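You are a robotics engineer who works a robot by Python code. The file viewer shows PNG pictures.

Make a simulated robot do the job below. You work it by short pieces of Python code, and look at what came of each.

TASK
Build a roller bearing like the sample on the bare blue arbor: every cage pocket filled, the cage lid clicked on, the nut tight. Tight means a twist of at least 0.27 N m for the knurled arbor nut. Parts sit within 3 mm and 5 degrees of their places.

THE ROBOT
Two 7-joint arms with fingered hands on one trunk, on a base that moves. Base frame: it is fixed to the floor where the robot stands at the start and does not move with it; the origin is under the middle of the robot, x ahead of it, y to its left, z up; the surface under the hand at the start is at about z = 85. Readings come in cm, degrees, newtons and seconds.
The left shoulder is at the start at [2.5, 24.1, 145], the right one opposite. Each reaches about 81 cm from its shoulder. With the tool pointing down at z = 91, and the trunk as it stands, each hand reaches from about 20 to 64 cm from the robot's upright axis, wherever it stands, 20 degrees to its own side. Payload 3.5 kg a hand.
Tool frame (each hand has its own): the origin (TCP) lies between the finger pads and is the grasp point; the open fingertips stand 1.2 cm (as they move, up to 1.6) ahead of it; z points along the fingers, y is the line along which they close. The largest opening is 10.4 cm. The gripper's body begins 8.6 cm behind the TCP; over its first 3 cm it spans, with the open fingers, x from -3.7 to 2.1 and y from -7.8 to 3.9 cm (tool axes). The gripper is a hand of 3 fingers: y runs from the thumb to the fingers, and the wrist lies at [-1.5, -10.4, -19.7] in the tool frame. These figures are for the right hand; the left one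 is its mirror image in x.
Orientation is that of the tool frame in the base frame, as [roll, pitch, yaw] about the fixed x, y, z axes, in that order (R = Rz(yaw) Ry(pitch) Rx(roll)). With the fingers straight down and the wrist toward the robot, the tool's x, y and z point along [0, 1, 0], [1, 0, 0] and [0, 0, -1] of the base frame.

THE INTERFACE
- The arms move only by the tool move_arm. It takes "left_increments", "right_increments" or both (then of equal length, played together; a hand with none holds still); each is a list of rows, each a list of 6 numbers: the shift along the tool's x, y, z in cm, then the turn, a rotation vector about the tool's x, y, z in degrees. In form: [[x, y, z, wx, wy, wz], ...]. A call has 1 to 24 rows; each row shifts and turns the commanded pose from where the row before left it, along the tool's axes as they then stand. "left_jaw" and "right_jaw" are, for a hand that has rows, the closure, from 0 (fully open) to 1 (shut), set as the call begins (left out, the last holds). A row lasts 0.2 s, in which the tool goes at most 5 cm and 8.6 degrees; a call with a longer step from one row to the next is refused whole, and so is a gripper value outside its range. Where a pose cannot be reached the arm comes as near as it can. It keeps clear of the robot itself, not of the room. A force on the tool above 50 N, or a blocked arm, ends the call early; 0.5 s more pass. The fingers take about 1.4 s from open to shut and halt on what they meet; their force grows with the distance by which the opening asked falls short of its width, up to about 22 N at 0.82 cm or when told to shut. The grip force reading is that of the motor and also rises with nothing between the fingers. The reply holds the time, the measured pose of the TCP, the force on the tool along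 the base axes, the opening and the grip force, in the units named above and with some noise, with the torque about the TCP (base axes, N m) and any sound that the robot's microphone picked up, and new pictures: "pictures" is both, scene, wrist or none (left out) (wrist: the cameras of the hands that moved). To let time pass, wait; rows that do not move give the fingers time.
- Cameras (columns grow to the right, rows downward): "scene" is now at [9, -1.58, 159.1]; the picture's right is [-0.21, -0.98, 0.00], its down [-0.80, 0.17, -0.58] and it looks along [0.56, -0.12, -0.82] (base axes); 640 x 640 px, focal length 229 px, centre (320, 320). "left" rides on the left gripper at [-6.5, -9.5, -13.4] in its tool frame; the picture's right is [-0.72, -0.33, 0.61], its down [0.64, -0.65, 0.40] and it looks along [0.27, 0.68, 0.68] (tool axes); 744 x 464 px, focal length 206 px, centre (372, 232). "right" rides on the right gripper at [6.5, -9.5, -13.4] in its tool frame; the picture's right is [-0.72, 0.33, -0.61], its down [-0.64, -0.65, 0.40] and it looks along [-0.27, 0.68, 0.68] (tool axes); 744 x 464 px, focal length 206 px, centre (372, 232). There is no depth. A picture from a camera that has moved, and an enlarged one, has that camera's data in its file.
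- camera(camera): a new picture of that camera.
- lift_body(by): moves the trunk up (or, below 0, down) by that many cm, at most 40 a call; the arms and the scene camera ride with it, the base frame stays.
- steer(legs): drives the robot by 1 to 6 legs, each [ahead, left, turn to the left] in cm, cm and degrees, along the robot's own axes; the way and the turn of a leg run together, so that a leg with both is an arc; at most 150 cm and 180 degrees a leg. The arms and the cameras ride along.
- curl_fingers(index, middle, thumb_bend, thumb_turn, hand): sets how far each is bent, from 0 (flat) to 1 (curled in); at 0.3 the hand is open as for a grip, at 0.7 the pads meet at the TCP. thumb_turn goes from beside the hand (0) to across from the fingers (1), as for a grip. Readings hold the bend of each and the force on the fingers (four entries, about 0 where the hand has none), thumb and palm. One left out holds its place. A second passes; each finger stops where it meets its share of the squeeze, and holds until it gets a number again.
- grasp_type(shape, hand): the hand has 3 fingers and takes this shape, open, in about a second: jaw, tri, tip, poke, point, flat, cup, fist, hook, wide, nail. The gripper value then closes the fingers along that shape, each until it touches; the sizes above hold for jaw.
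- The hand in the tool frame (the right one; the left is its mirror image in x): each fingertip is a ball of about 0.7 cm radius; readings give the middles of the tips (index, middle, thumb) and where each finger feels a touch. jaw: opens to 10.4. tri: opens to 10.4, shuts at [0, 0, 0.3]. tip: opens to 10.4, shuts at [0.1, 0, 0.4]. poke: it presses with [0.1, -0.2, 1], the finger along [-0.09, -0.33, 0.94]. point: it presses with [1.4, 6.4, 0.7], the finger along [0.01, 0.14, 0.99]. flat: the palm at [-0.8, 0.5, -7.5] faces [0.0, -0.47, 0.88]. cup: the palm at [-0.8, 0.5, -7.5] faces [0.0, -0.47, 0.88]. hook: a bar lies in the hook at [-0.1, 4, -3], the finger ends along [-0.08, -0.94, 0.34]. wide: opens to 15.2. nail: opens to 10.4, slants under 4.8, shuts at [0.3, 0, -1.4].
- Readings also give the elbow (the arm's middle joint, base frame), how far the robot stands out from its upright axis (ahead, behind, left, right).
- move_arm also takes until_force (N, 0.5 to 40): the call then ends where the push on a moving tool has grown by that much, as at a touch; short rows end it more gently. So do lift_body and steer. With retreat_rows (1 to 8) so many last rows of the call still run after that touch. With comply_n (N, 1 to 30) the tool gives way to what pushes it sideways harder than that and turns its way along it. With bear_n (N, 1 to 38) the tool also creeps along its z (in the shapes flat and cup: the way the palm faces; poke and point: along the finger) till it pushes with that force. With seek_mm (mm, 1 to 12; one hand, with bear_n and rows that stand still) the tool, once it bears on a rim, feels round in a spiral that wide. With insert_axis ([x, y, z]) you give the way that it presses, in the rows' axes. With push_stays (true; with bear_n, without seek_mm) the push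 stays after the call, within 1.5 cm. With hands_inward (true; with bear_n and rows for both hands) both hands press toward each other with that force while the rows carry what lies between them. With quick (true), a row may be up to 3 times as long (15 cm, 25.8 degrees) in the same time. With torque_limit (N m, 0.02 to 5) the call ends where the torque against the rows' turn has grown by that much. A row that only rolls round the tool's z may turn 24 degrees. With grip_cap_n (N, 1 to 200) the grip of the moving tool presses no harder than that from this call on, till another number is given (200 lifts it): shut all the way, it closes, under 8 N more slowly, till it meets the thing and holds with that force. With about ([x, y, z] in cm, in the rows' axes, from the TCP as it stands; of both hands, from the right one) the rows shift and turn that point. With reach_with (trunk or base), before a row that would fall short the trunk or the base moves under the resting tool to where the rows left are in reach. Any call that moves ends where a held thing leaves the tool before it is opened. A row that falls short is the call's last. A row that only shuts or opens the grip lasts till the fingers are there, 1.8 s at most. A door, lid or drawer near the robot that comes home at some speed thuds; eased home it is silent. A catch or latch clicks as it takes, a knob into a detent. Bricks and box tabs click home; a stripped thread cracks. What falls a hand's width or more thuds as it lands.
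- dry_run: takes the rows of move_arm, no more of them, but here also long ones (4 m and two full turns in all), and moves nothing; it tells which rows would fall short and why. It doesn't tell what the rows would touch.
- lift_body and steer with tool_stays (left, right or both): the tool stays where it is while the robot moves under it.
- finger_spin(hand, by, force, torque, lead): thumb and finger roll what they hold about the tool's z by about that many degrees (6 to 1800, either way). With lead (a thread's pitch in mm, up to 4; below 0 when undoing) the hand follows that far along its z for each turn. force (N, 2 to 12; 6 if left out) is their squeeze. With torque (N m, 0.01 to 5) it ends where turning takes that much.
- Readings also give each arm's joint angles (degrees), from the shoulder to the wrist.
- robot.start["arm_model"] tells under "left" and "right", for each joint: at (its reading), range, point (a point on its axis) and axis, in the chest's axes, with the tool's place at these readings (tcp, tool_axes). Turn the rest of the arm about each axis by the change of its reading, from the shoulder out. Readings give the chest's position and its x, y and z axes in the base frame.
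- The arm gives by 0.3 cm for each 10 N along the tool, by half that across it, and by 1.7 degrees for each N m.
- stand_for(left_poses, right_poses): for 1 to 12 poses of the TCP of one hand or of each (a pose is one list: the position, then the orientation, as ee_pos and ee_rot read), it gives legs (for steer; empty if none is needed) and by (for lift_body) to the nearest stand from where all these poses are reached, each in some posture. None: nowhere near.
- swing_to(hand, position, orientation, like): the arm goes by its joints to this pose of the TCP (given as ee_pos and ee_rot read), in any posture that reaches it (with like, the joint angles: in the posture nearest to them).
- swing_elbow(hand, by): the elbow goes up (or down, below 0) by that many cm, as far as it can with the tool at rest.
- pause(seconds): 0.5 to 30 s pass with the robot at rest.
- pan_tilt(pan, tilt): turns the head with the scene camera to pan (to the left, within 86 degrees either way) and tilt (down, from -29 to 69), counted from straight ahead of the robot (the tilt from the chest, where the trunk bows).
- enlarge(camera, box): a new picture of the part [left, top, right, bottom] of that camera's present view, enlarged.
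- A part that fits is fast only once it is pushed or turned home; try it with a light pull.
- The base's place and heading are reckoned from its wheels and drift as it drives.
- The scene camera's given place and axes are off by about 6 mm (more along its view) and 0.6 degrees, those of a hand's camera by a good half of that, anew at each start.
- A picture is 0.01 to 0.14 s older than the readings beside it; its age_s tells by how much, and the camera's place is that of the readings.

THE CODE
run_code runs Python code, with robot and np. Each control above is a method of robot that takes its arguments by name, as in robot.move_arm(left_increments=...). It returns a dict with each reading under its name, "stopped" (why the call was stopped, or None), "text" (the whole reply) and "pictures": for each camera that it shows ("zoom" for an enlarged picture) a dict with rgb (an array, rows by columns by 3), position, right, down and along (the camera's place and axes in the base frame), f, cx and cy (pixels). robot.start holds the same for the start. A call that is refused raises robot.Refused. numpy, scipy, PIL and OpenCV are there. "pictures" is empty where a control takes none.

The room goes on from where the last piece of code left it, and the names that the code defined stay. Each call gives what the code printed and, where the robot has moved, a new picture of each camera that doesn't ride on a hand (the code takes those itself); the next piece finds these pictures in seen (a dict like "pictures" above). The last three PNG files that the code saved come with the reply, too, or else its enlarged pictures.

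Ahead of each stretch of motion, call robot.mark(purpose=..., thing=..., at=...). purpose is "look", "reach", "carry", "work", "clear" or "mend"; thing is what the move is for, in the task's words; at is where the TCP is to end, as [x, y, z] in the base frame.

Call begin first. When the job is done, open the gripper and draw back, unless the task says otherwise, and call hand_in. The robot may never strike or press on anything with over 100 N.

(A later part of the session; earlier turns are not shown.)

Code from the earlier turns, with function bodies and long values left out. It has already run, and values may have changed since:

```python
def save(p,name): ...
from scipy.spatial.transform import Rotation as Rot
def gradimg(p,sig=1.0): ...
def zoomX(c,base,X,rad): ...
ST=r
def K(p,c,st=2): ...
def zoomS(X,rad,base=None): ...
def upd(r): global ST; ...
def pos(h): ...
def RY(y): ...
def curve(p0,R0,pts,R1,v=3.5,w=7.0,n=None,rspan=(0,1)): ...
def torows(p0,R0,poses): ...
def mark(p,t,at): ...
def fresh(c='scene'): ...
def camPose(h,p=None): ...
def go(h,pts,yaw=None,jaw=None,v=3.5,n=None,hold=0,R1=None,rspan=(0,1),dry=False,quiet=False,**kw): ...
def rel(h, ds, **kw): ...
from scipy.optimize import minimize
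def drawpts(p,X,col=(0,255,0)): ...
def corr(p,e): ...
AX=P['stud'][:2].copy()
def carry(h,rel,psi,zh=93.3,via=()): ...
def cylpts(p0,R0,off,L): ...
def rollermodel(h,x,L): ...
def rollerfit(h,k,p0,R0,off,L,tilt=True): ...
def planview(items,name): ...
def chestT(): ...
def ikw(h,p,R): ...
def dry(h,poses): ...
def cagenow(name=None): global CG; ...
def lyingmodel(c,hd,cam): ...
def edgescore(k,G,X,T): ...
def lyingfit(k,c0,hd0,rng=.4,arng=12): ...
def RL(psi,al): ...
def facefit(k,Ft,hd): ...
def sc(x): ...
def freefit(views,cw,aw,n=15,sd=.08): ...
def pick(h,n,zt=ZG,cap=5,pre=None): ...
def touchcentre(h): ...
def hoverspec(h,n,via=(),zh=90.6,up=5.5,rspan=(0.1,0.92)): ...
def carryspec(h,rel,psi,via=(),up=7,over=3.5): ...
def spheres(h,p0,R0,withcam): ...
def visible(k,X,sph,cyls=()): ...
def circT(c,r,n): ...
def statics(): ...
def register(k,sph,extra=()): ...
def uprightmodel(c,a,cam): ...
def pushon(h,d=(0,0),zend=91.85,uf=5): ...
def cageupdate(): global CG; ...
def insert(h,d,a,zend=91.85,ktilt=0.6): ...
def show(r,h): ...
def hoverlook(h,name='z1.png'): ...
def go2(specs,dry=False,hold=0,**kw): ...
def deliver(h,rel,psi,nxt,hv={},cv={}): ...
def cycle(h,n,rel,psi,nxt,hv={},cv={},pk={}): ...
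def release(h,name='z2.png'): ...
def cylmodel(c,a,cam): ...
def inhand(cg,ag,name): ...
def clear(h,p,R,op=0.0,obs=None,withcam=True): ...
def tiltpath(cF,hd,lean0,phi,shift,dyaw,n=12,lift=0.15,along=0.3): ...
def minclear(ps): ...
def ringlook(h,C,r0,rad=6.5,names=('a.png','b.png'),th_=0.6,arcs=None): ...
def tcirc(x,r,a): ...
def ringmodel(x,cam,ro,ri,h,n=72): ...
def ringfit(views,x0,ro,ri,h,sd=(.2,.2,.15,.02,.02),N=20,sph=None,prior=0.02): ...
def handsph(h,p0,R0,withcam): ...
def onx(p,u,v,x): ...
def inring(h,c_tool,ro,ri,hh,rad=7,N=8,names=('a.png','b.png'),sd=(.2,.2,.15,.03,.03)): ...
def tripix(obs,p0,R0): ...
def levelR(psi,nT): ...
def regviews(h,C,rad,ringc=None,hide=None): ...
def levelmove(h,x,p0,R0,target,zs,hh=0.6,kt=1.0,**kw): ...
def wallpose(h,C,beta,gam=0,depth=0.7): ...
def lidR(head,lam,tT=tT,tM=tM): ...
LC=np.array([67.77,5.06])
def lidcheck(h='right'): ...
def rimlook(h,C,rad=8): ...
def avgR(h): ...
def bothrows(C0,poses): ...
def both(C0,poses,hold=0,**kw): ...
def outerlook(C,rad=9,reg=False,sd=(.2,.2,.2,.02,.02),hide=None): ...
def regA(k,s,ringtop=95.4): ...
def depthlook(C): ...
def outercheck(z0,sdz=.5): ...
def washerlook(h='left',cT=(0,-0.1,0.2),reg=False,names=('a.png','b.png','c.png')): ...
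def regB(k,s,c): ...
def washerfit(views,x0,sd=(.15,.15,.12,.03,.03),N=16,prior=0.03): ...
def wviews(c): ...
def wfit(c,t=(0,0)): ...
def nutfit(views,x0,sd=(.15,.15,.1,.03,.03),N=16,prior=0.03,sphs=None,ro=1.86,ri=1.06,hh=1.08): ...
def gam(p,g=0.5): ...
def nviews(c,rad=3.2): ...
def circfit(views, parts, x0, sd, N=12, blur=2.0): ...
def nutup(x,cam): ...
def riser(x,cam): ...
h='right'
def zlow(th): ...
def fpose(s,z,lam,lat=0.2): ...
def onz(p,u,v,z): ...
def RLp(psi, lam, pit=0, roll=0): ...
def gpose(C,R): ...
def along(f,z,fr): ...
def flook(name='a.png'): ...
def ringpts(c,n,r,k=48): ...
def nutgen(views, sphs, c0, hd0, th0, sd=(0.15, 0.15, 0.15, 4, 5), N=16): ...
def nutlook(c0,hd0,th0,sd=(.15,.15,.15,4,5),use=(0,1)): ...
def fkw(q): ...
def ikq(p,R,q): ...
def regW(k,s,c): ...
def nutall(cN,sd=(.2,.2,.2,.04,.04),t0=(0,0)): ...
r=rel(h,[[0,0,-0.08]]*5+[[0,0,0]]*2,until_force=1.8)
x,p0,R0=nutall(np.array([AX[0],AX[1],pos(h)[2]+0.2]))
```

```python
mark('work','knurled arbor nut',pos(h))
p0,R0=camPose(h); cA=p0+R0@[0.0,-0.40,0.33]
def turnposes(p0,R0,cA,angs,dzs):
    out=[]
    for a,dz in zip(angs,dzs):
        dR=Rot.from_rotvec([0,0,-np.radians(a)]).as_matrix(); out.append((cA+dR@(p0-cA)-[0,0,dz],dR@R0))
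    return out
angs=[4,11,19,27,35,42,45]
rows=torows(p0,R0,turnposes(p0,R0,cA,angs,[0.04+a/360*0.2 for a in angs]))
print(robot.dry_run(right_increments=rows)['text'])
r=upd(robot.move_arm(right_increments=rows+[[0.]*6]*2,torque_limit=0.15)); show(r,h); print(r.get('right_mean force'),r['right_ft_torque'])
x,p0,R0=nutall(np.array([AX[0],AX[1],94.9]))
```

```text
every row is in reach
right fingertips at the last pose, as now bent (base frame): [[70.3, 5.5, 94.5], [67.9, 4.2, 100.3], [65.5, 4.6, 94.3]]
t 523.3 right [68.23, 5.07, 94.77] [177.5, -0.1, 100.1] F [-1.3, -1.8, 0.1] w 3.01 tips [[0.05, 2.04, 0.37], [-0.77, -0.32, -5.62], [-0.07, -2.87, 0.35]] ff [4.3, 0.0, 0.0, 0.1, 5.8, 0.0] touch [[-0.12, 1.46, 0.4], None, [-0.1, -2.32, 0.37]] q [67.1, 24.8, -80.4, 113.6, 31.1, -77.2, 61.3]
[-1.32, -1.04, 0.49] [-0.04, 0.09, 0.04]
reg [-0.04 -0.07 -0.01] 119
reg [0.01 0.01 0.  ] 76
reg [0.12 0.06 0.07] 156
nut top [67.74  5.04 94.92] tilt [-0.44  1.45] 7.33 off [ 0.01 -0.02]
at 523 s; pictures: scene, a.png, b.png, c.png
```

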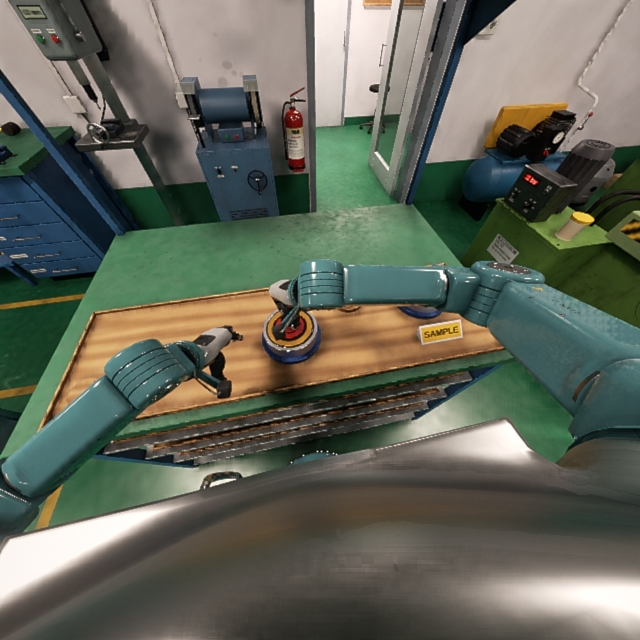

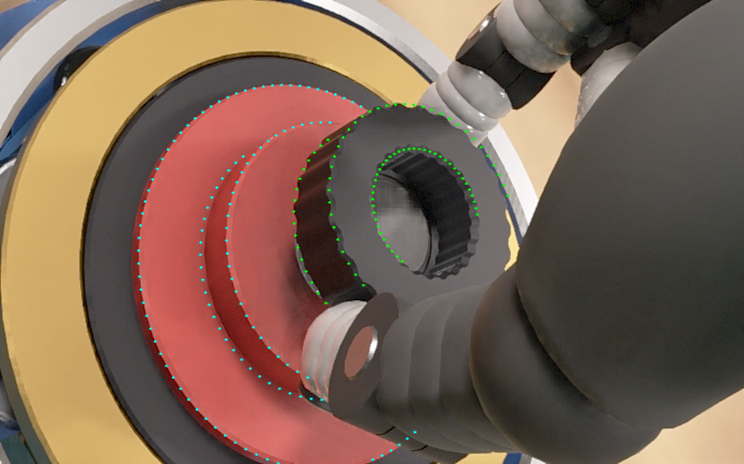

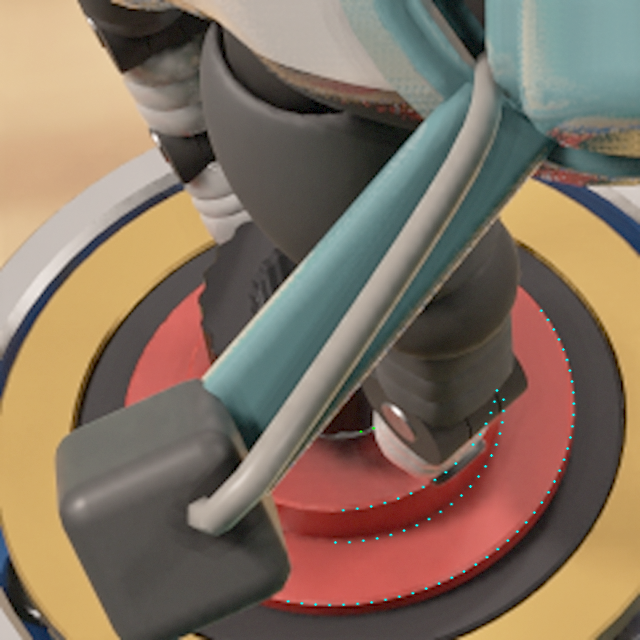

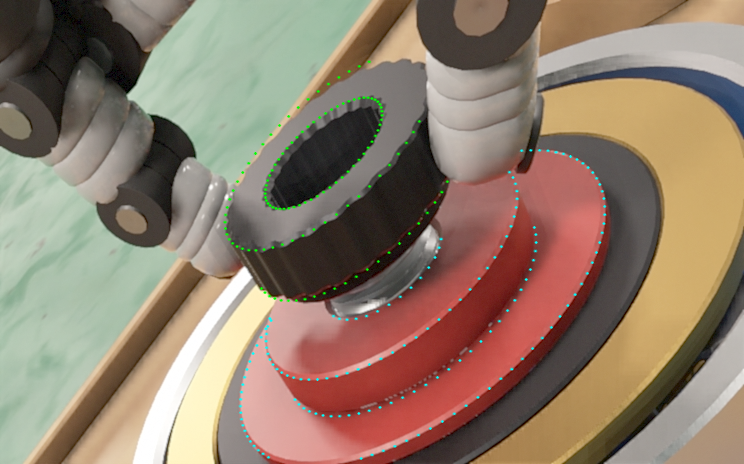

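```python
p0,R0=camPose(h); cA=p0+R0@[-0.03,-0.42,0.36]; R1=RY(10); P=cA+R1@[-0.02,0.08,-0.33]
print(cA,P-p0)
for e in (-20,-40): print(e,dry(h,[(P,R1),(P-[0,0,.8],RY(e))]).split('\n')[0][:200])
poses=curve(p0,R0,[P],R1,n=2)
rows=[[0.]*6]+torows(p0,R0,poses)+[[0.]*6]
r=upd(robot.move_arm(right_increments=rows,right_jaw=0.55,grip_cap_n=22)); show(r,h)
b=fresh(h); p0,R0=camPose(h,b); s0=handsph(h,p0,R0,False); c=np.array([*AX,94.92])
x,sc_,ims=nutfit([gam(K(zoomX(h,b,c-[0,0,.5],3.5),h))],[*c,0,0],sd=(.15,.15,.03,.02,.02),sphs=[(s0[0],s0[1]*.75)]); print(p0,x,sc_,R0.T@(x[:3]-p0)); save(ims[0],'a.png')
save(gam(K(zoomX('left',fresh('left'),c-[0,0,1],4),'left'),.6),'b.png')
```

```text
[67.83  4.96 94.33] [-0.31 -0.11 -0.05]
-20 every row is in reach
-40 every row is in reach
t 525.1 right [67.97, 5.14, 94.63] [179.7, -0.1, 100.2] F [0.1, 0.6, -0.2] w 4.72 tips [[-0.02, 3.12, 0.46], [-0.87, -0.45, -4.78], [0.01, -3.27, 0.3]] ff [0.1, 0.0, 0.0, 0.0, 0.0, 0.0] touch None q [67.5, 24.4, -80.1, 113.0, 33.6, -78.1, 60.4]
[67.81  5.18 94.65] [67.71  5.09 94.92 -0.01  0.02] 2.861573271508728 [-0.07 -0.11 -0.26]
at 525 s; pictures: scene, a.png, b.png
```

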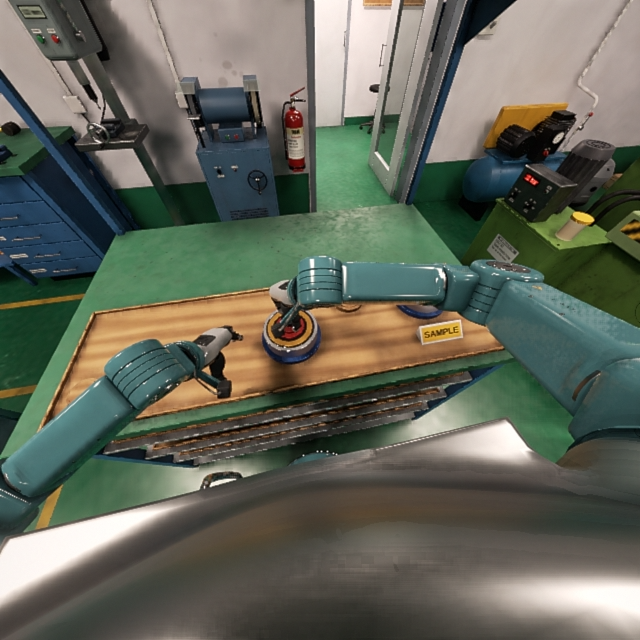

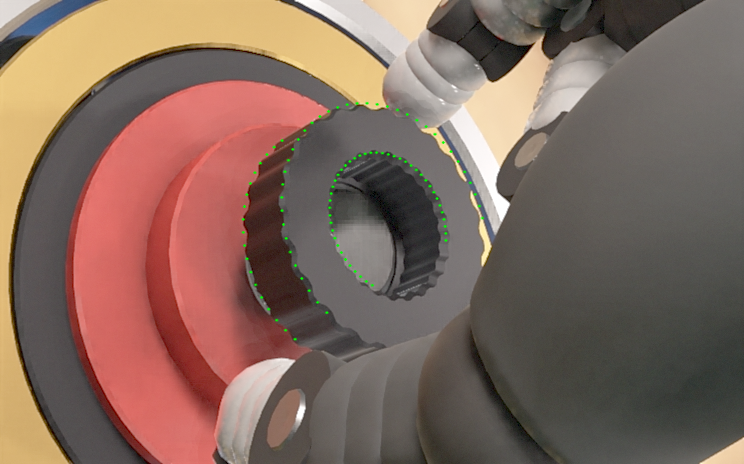

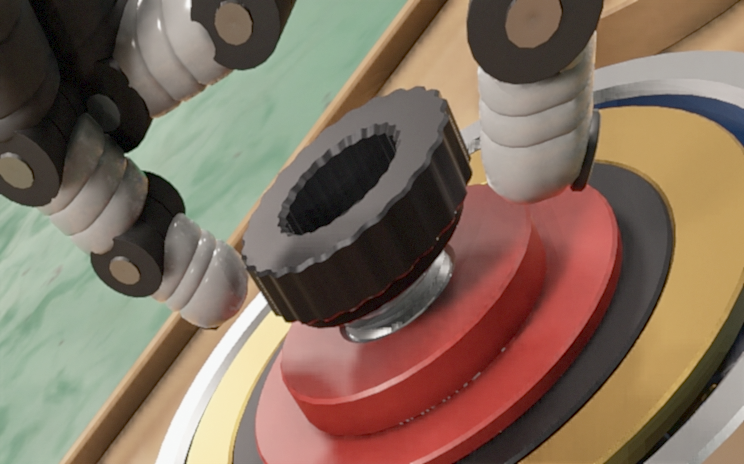

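```python
mark('work','knurled arbor nut',pos(h)-[0,0,0.85])
r=upd(robot.finger_spin(hand=h,by=360,force=6,lead=2.0,torque=0.12)); show(r,h)
x,p0,R0=nutall(np.array([AX[0],AX[1],94.75]),sd=(.1,.1,.2,.03,.03)); print(p0)
```

```text
t 549.9 right [68.0, 5.13, 94.42] [179.7, -0.1, 100.2] F [0.6, -0.1, 0.2] w 3.87 tips [[0.9, 2.61, 0.48], [-0.85, -0.31, -4.99], [-0.98, -2.69, 0.29]] ff [0.0, 0.0, 0.1, 0.0, 0.1, 0.1] touch None q [67.3, 24.4, -80.2, 112.7, 33.4, -77.9, 60.4]
   > fingers rolled: 360.0
   > strokes: 11
reg [-0.05  0.07 -0.06] 123
reg [0.01 0.02 0.  ] 70
reg [0.12 0.05 0.07] 162
nut top [67.76  5.05 94.61] tilt [0.22 0.36] 8.31 off [ 0.04 -0.01]
[67.89  5.2  94.41]
at 550 s; pictures: scene, a.png, b.png, c.png
```

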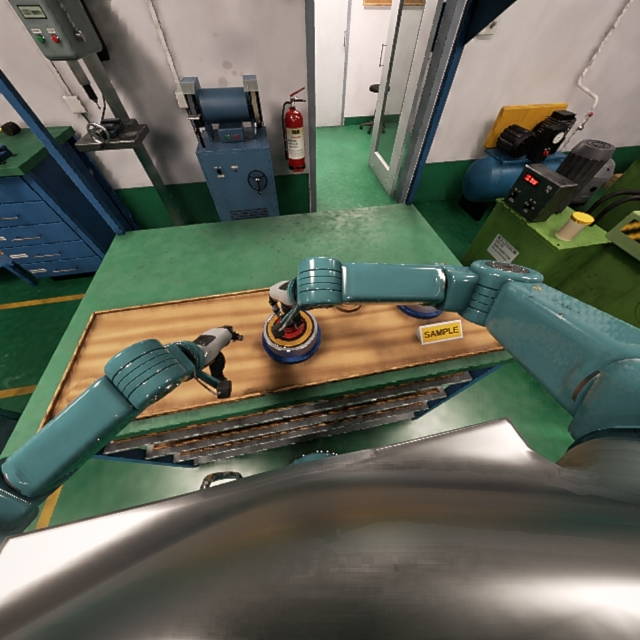

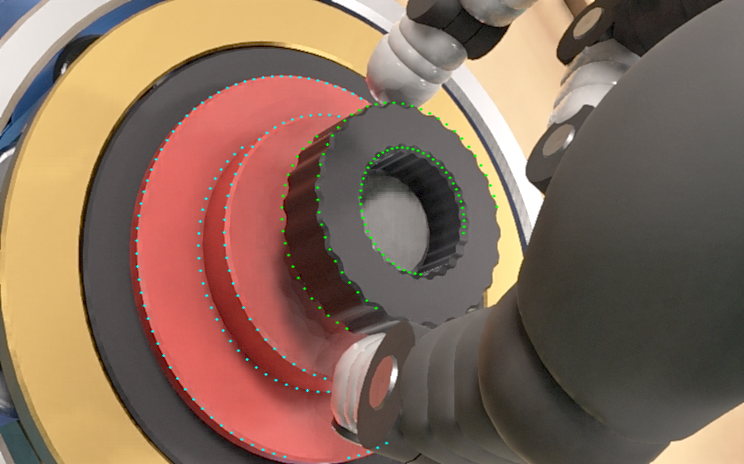

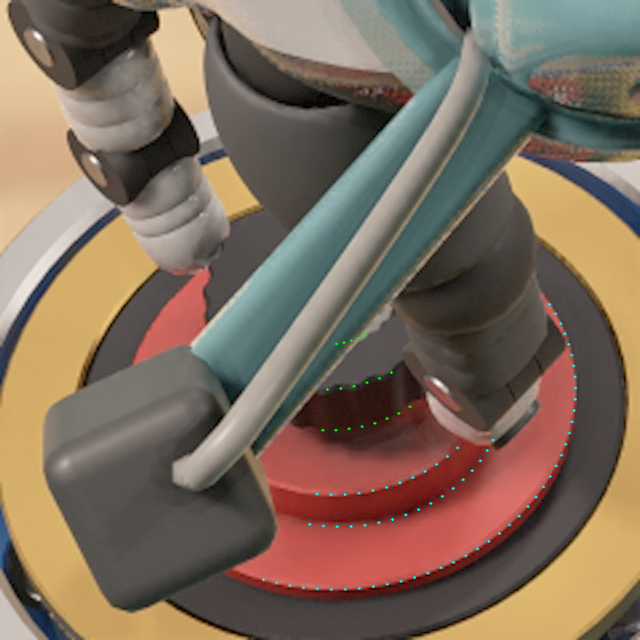

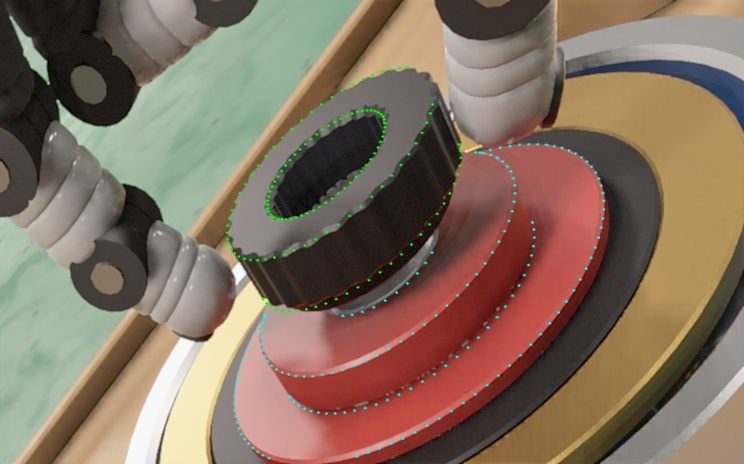

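```python
mark('work','knurled arbor nut',pos(h)-[0,0,0.6])
r=upd(robot.finger_spin(hand=h,by=800,force=6,lead=3.2,torque=0.12)); show(r,h)
x,p0,R0=nutall(np.array([AX[0],AX[1],94.1]),sd=(.1,.1,.2,.03,.03)); print(p0)
```

```text
t 608.0 right [68.07, 4.94, 93.92] [179.8, -0.5, 81.7] F [0.0, 1.1, 0.4] w 4.48 tips [[0.01, 2.99, 0.43], [-0.91, -0.43, -4.66], [0.01, -3.07, 0.26]] ff [0.0, 0.1, 0.1, 0.0, 0.0, 0.0] touch None q [63.2, 18.6, -78.1, 111.1, 25.2, -92.0, 75.4]
   > fingers rolled: 762.0
   > strokes: 22
   > stopped: the twist at the wrist rose to the torque asked for
reg [0.03 0.03 0.  ] 116
reg [-0.01  0.02 -0.01] 140
reg [0.09 0.04 0.05] 138
nut top [67.74  5.08 94.13] tilt [0.25 0.75] 7.68 off [0.01 0.02]
[68.04  5.   93.9 ]
at 608 s; pictures: scene, a.png, b.png, c.png
```

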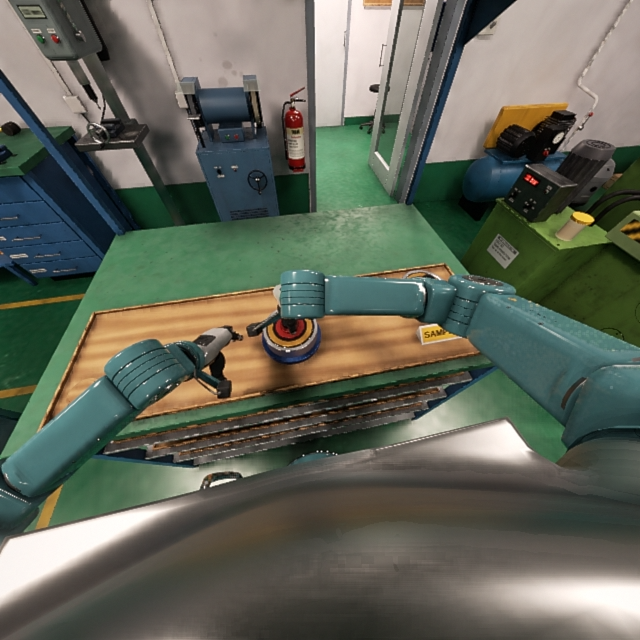

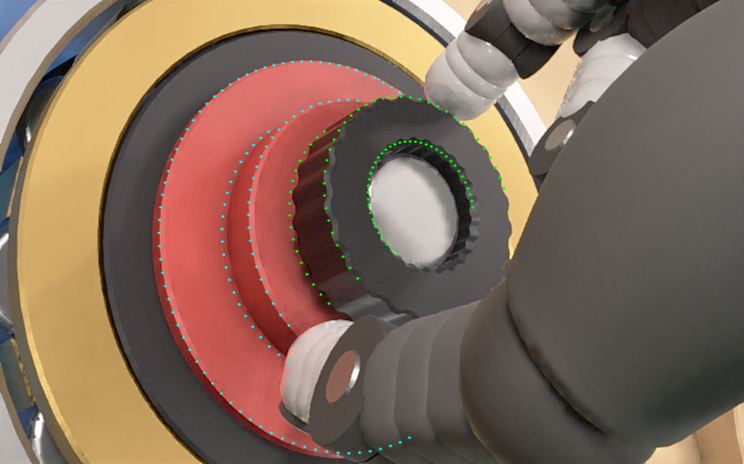

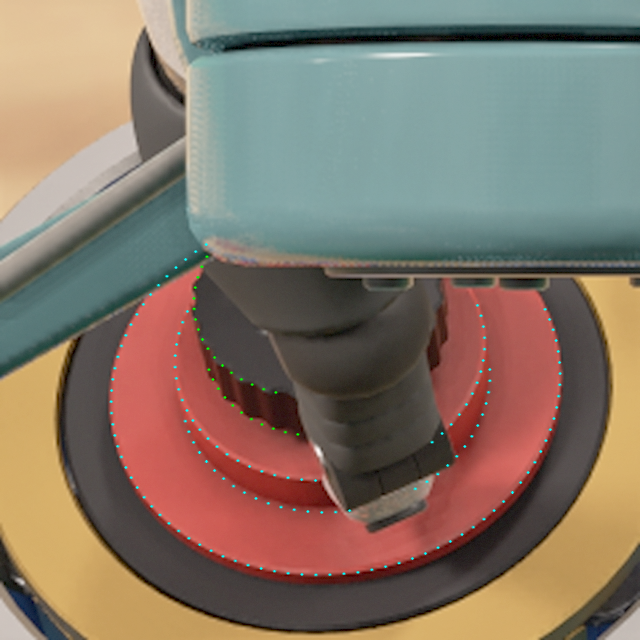

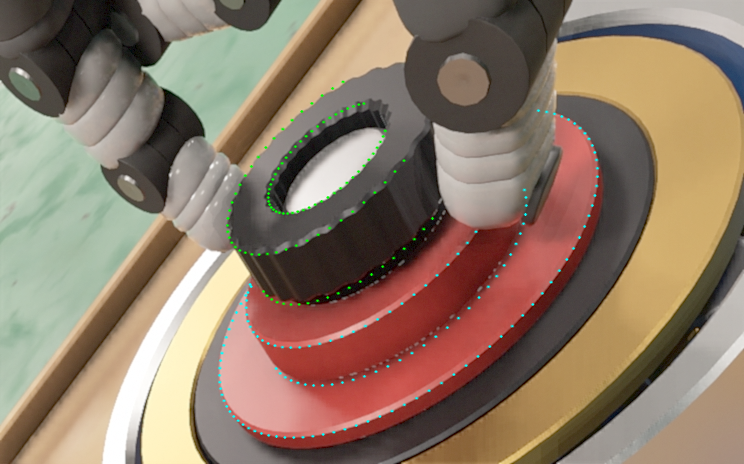

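```python
b=fresh(h); p0,R0=camPose(h,b); s0=handsph(h,p0,R0,False); c=np.array([*AX,94.12])
x,sc_,ims=nutfit([gam(K(zoomX(h,b,c-[0,0,.5],3.5),h))],[*c,0,0],sd=(.15,.15,.03,.01,.01),sphs=[(s0[0],s0[1]*.75)]); print(p0,x,sc_,R0.T@(x[:3]-p0))
for e in (-30,-45,-60): print(e,dry(h,[(p0,RY(e))]).split('\n')[0][:200])
print(ST['left_elbow'],pos('left'),[fresh(h) and ST['right_ft_torque'] for _ in range(3)])
ref0=K(zoomX('left',fresh('left'),np.array([*AX,90.0]),8.5),'left'); save(gam(ref0,.7),'a.png')
```

```text
[68.04  5.   93.9 ] [67.77  5.1  94.11  0.   -0.  ] 3.0457507553550798 [ 0.06 -0.27 -0.22]
-30 every row is in reach
-45 every row is in reach
-60 every row is in reach
[50.64, 52.81, 101.99] [64.94 20.86 91.1 ] [[-0.01, -0.02, 0.0], [-0.01, -0.02, 0.0], [-0.01, -0.02, 0.0]]
at 608 s; pictures: scene, a.png
```

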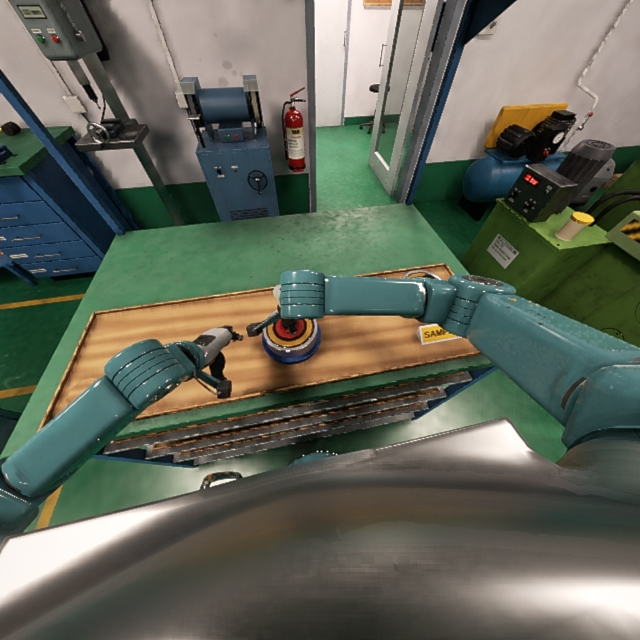

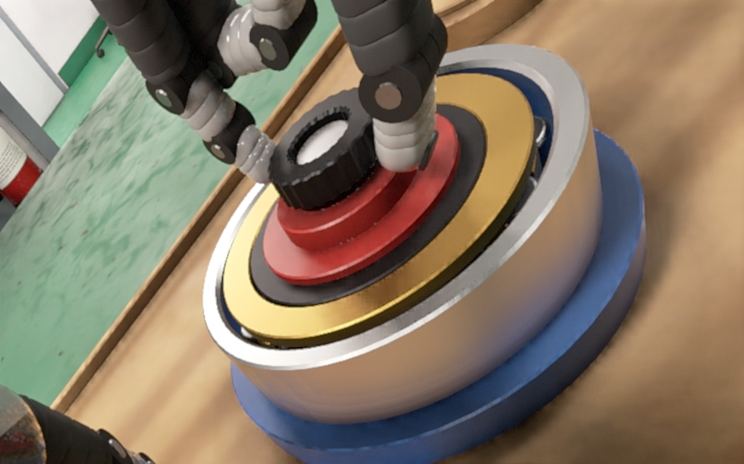

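```python
mark('work','knurled arbor nut',pos(h))
r=upd(robot.move_arm(right_increments=[[0.04,-0.16,0.03,0,0,0]]+[[0.]*6]*4,right_jaw=1.0,grip_cap_n=22)); show(r,h); print(r['right_ft_torque'],r.get('right_mean force'),r['right_gripper_force'])
```

```text
t 609.5 right [67.93, 4.59, 93.91] [179.6, -0.3, 81.2] F [0.4, -5.1, 2.5] w 3.01 tips [[0.98, 1.79, 0.48], [-0.91, -0.4, -5.29], [0.07, -2.27, 0.36]] ff [25.4, 0.0, 0.1, 0.1, 19.9, 0.0] touch [[0.83, 1.64, 0.53], None, [-0.02, -2.02, 0.31]] q [63.2, 18.8, -78.1, 111.5, 24.8, -92.5, 75.8]
[-0.04, -0.13, -0.18] [0.54, -1.78, 0.67] 21.4
at 609 s; pictures: scene
```

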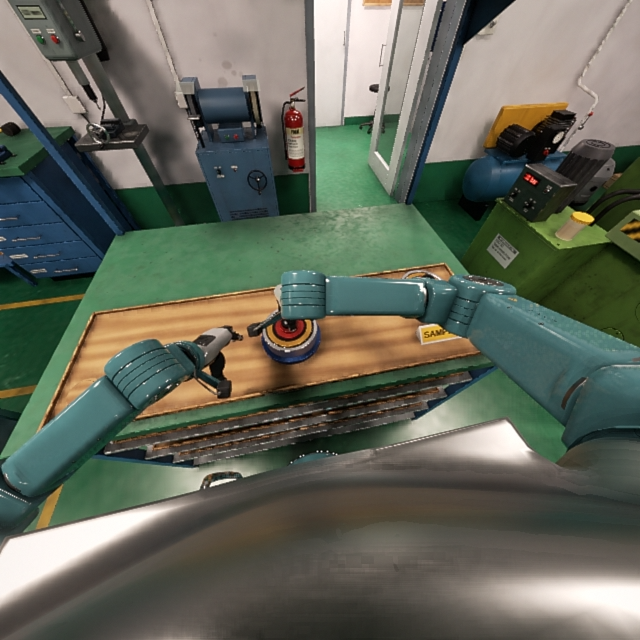

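```python
p0,R0=camPose(h); print(p0,R0.T@(np.r_[AX,93.55]-p0)); cA=p0+R0@[0.35,-0.15,0.35]
angs=np.cumsum([1.5]+[2.5]*7)
rows=torows(p0,R0,turnposes(p0,R0,cA,angs,[0.0]*len(angs)))
r=upd(robot.move_arm(right_increments=rows+[[0.]*6]*2,torque_limit=0.52)); show(r,h); print(r.get('right_mean force'),r['right_ft_torque'],r['right_gripper_force'])
b=fresh(h); save(gam(K(zoomX(h,b,c-[0,0,.5],4),h)),'a.png')
save(gam(K(zoomX('left',fresh('left'),np.array([*AX,90.0]),8.5),'left'),.7),'b.png')
```

```text
[67.97  4.65 93.91] [ 0.37 -0.31  0.36]
t 612.9 right [68.07, 5.52, 93.85] [179.6, -1.1, 62.9] F [9.8, 9.5, -0.7] w 1.97 tips [[0.18, 1.33, 0.33], [-0.73, -0.26, -5.8], [0.73, -1.11, 0.01]] ff [16.9, 0.0, 0.0, 0.0, 13.1, 0.0] touch [[0.05, 1.17, 0.32], None, [0.42, -1.26, 0.33]] q [60.8, 11.2, -76.5, 106.9, 19.6, -105.8, 89.3]
[13.38, 12.61, 0.21] [0.01, -0.03, 0.03] 22.3
at 613 s; pictures: scene, a.png, b.png
```

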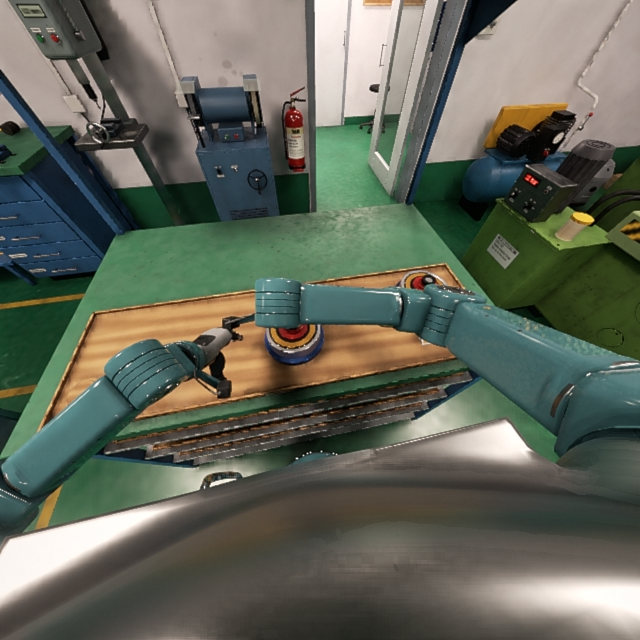

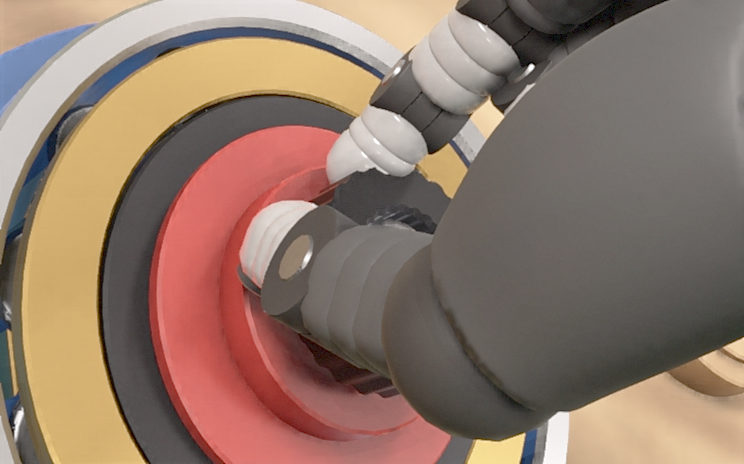

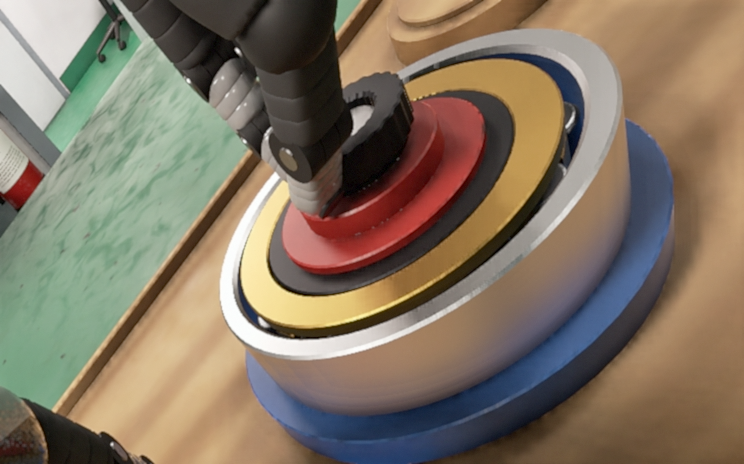

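```python
mark('mend','knurled arbor nut',pos(h))
r=upd(robot.grasp_type(shape='jaw',hand=h)); show(r,h); print(r['right_ft_torque'])
b=fresh(h); save(gam(K(zoomX(h,b,np.array([67,4.4,92.0]),7),h),.7),'a.png')
ref1=K(zoomX('left',fresh('left'),np.array([*AX,90.0]),8.5),'left'); save(gam(ref1,.7),'b.png')
save(zoomS([67.2,4.5,90],10,fresh('scene')),'c.png')
```

```text
t 613.8 right [67.41, 5.15, 94.33] [179.2, -0.3, 62.6] F [0.0, 0.0, -0.3] w 8.79 tips [[0.53, 5.49, 0.38], [-1.22, 3.9, 0.41], [0.13, -5.56, 0.26]] ff [0.1, 0.0, 0.1, 0.0, 0.0, 0.1] touch None q [61.1, 11.3, -76.5, 107.8, 19.7, -107.5, 89.4]
[-0.01, 0.01, 0.01]
at 614 s; pictures: scene, a.png, b.png, c.png
```

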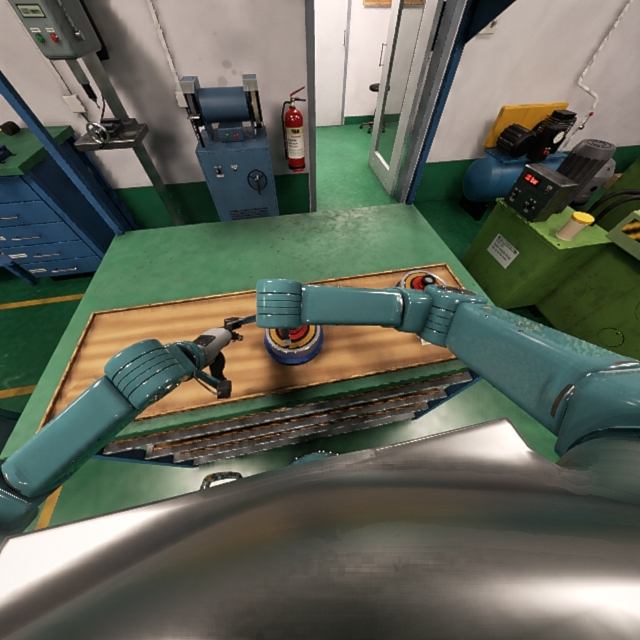

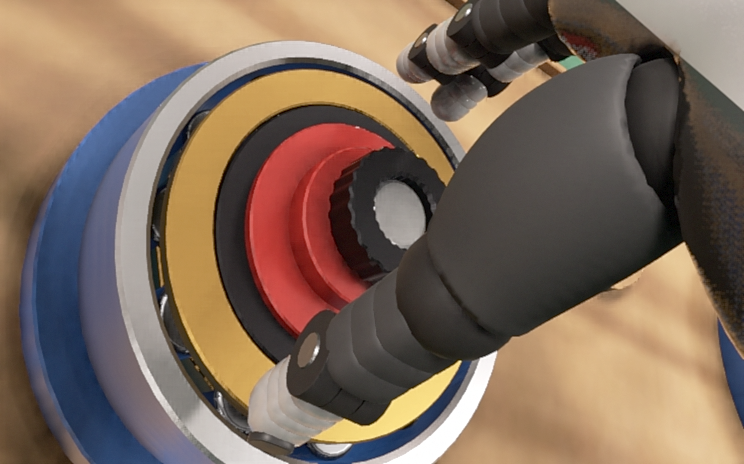

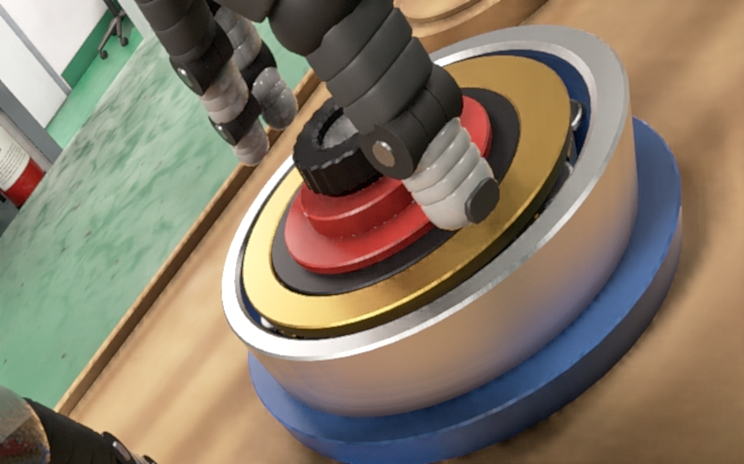

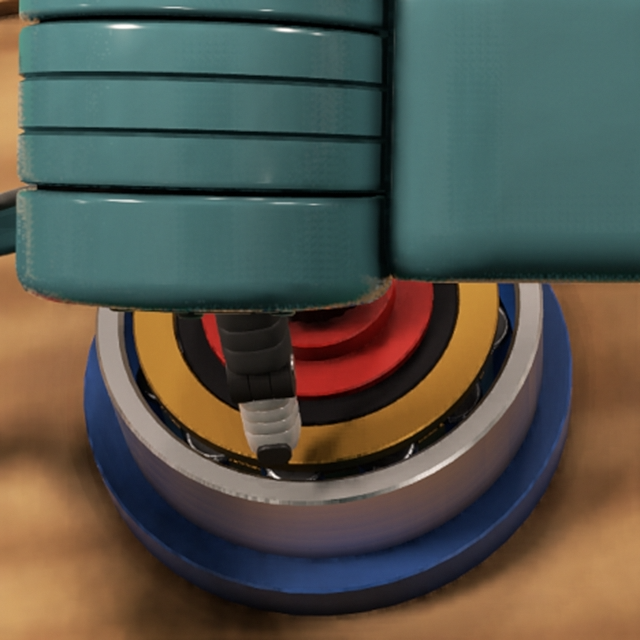

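```python
def axparts(x,cam):
    out=[]
    for r_,z_,mode in ((6.68,91.14,'all'),(5.5,91.27,'all'),(4.28,91.29,'all'),(3.48,91.70,'all'),(7.75,87.42,'near')):
        X,T=circT([x[0],x[1],z_],r_,90)[:2]
        if mode=='near':
            ok=((cam-X)[:,:2]*(X[:,:2]-np.array([66.9,4.3]))).sum(1)>0; ok=(((cam-circT([66.9,4.3,z_],r_,90)[0])[:,:2])*(circT([0,0,0],1,90)[0][:,:2])).sum(1)>0; X,T=X[ok],T[ok]
        out.append((X,T))
    return np.concatenate([o[0] for o in out]),np.concatenate([o[1] for o in out])
b=fresh(h); p0,R0=camPose(h,b)
vv=[K(zoomX(h,b,np.array([67,4.4,92.0]),7),h),zoomS([67.2,4.5,90],10,fresh('scene')),ref1,ref0]
res=[]
for i,k in enumerate(vv):
    x,sc_,ims=circfit([k],axparts,[66.9,4.3] if i<3 else AX,[.3,.3],N=14); print(i,x,round(sc_,2)); res.append(x)
    if i<3: save(ims[0],'abc'[i]+'.png')
print(p0)
```

```text
0 [67.14  4.66] 3.26
1 [67.15  4.62] 2.81
2 [67.01  4.74] 4.03
3 [67.89  5.09] 4.04
[67.74  4.99 93.63]
at 614 s; pictures: a.png, b.png, c.png
```

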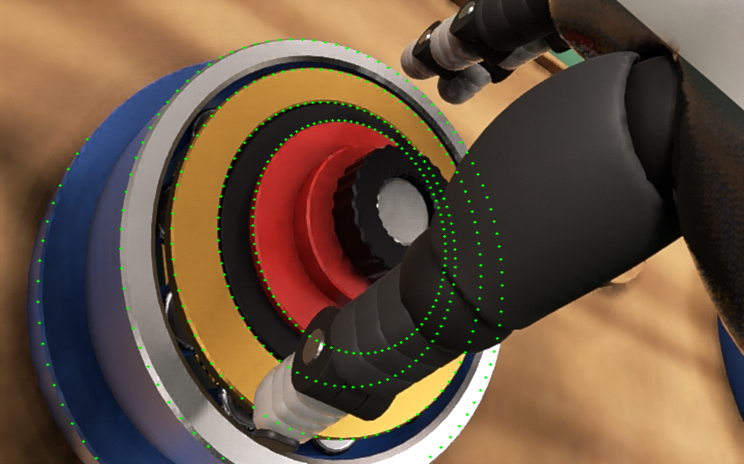

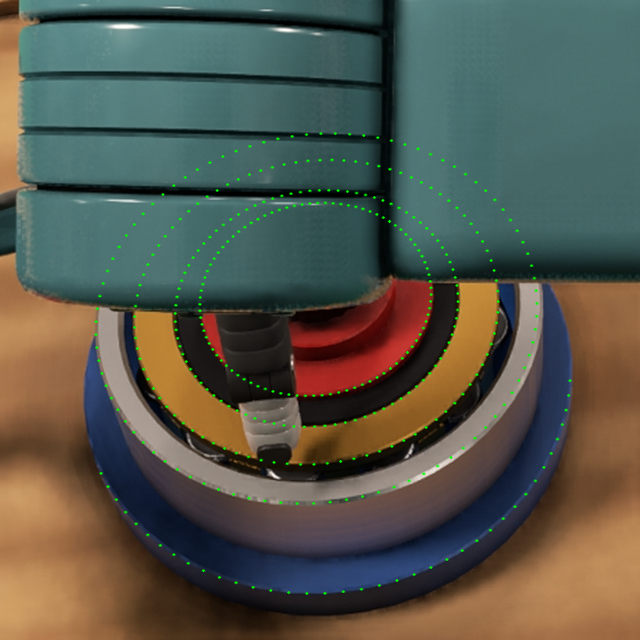

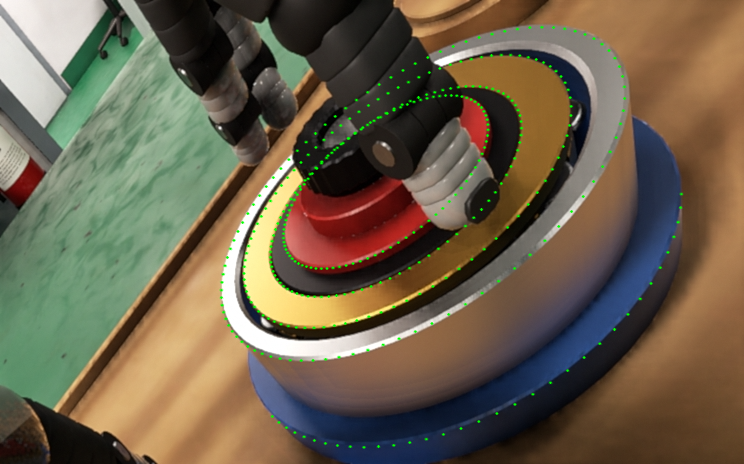

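```python
AX0=AX.copy(); LC0=np.array(LC).copy(); AX=np.array([67.05,4.66]); LC=AX+[0.04,0]
R1=RY(50); P=np.r_[AX,93.95]-R1@[-0.2,-0.05,0]
mark('reach','knurled arbor nut',P)
r=go(h,[(p0+P)/2+[0,0,0.4],P],R1=R1,jaw=0.42,hold=1,grip_cap_n=14)
b=fresh(h); p0,R0=camPose(h,b); s0=handsph(h,p0,R0,False); c=np.array([*AX,94.12])
x,sc_,ims=nutfit([gam(K(zoomX(h,b,c-[0,0,.5],3.8),h))],[*c,0,0],sd=(.2,.2,.05,.01,.01),sphs=[(s0[0],s0[1]*.75)]); print(p0,x,sc_,R0.T@(x[:3]-p0)); save(ims[0],'a.png')
k=zoomS(c,5,fresh('scene')); s1=handsph(h,p0,R0,True)
x2,sc_,ims=nutfit([gam(k)],[*c,0,0],sd=(.2,.2,.02,.01,.01),sphs=[(s1[0],s1[1]*.75)]); print(x2,sc_); save(ims[0],'b.png')
save(gam(K(zoomX('left',fresh('left'),c-[0,0,1],4.5),'left'),.6),'c.png')
```

```text
t 617.3 right [66.91, 4.91, 94.14] [179.8, 0.1, 140.3] F [0.4, 0.0, 0.6] w 6.06 tips [[0.52, 3.7, 0.39], [-1.12, 3.68, 0.37], [-0.05, -3.87, 0.27]] ff [0.1, 0.1, 0.0, 0.0, 0.1, 0.0] touch None q [72.2, 31.3, -82.5, 106.4, 63.7, -54.1, 9.9]
   cam-pose [66.91  4.76 93.97] err [-0.02 -0.07  0.02] rot err [ 0.09 -0.14  0.1 ]
[66.91  4.76 93.97] [67.14  4.38 94.08  0.01  0.  ] 3.344978591115068 [-0.42 -0.14 -0.11]
[67.15  4.56 94.12  0.    0.  ] 3.935019444444791
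at 617 s; pictures: scene, a.png, b.png, c.png
```

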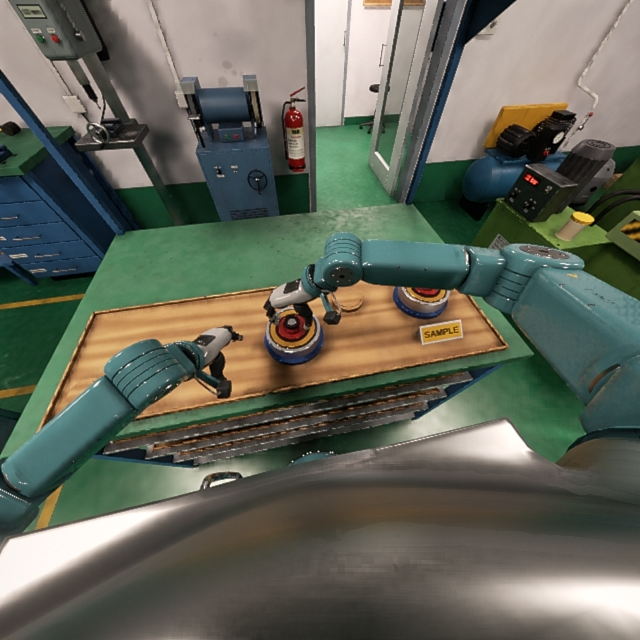

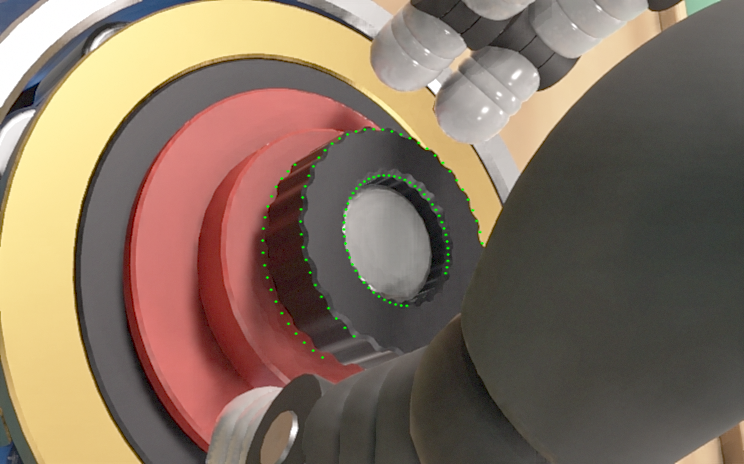

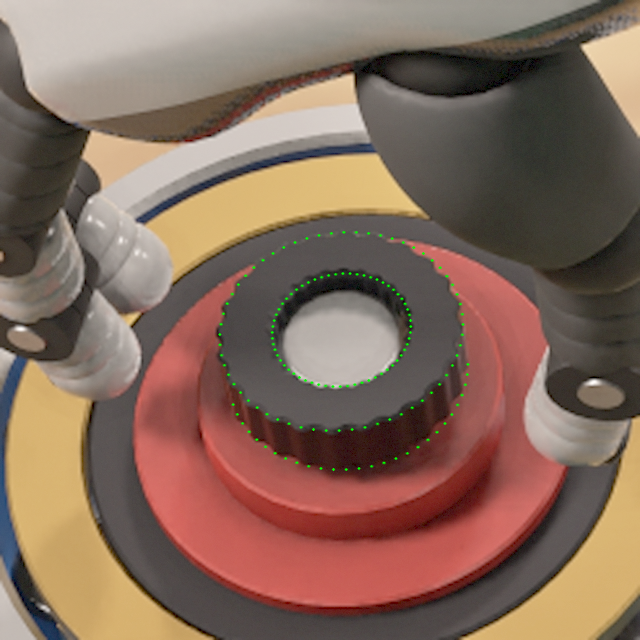

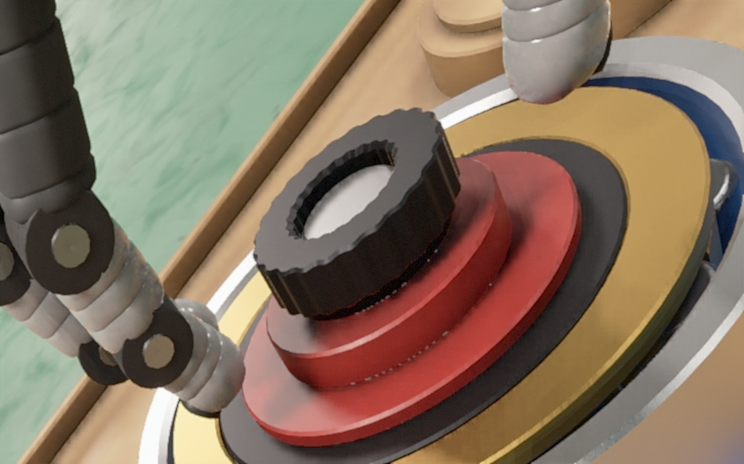

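```python
AX=np.array([67.15,4.56]); LC=AX+[0.04,0]
mark('work','knurled arbor nut',pos(h))
r=upd(robot.move_arm(right_increments=[[-0.16,-0.07,0.1,0,0,0]]+[[0.]*6]*6,right_jaw=1.0,grip_cap_n=14)); show(r,h); print(r['right_ft_torque'],r.get('right_mean force'),r['right_gripper_force'])
b=fresh(h); save(gam(K(zoomX(h,b,c-[0,0,.5],4),h)),'a.png'); sc0=zoomS(c,5,fresh('scene')); save(gam(sc0),'b.png')
ref2=K(zoomX('left',fresh('left'),np.array([*AX,90.0]),8.5),'left')
```

```text
t 619.2 right [67.07, 4.64, 94.05] [179.7, 0.0, 140.2] F [1.7, 2.8, 0.3] w 3.12 tips [[0.63, 2.15, 0.36], [-1.12, 2.29, 0.38], [0.1, -2.3, 0.3]] ff [8.6, 4.5, 0.0, 0.0, 11.1, 0.0] touch [[0.55, 1.7, 0.42], [-0.84, 1.82, 0.4], [-0.05, -1.83, 0.29]] q [72.0, 31.4, -82.4, 106.2, 63.7, -53.8, 9.6]
[0.02, -0.04, 0.02] [0.71, 0.76, 0.22] 13.9
at 619 s; pictures: scene, a.png, b.png
```

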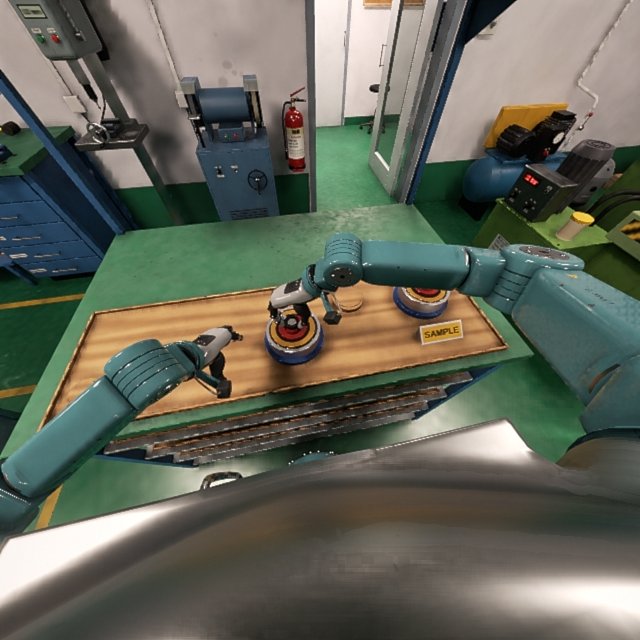

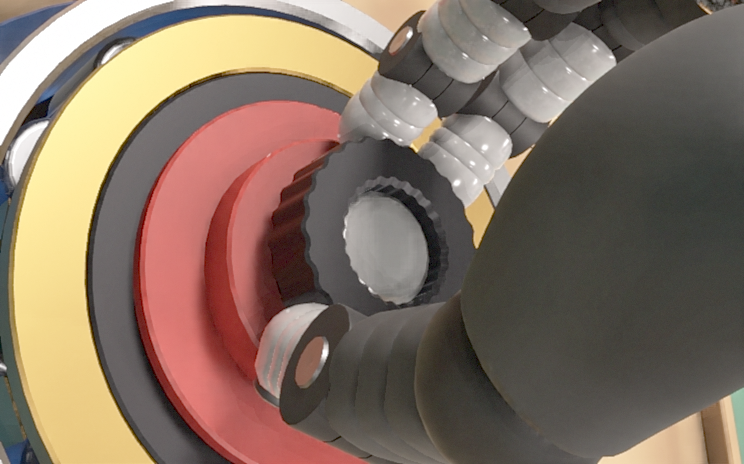

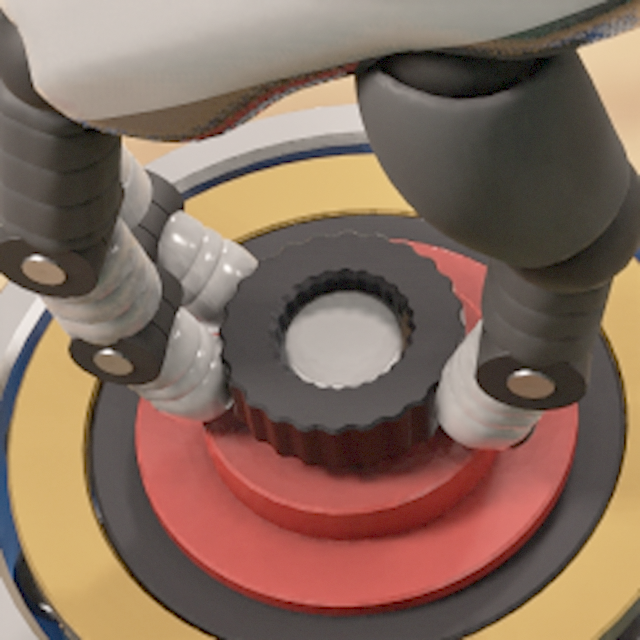

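```python
def twist(n,step=2.5,lim=0.36,ctr=(-0.15,-0.02,0.35)):
    p0,R0=camPose(h); cA=p0+R0@np.array(ctr); angs=np.cumsum([step]*n)
    rows=torows(p0,R0,turnposes(p0,R0,cA,angs,[a/360*0.25 for a in angs]))
    r=upd(robot.move_arm(right_increments=rows+[[0.]*6]*2,torque_limit=lim,until_force=9)); show(r,h); print('meanF',r.get('right_mean force'),'T',r['right_ft_torque'],'grip',r['right_gripper_force'])
    b=fresh(h); save(gam(K(zoomX(h,b,c-[0,0,.5],4),h)),'a.png'); save(gam(zoomS(c,5,fresh('scene'))),'b.png')
    return r
r=twist(6)
```

```text
t 621.7 right [66.85, 4.92, 93.95] [179.8, -0.2, 125.8] F [-1.2, 4.6, -0.4] w 2.91 tips [[0.64, 2.02, 0.41], [-1.09, 2.36, 0.37], [0.0, -2.26, 0.32]] ff [10.4, 5.6, 0.0, 0.1, 10.6, 0.0] touch [[0.44, 1.67, 0.37], [-0.99, 1.91, 0.44], [-0.11, -1.7, 0.22]] q [69.2, 30.5, -80.9, 111.0, 49.2, -60.6, 31.2]
meanF [-1.41, 4.86, -0.74] T [0.01, 0.04, 0.2] grip 14.6
at 622 s; pictures: scene, a.png, b.png
```

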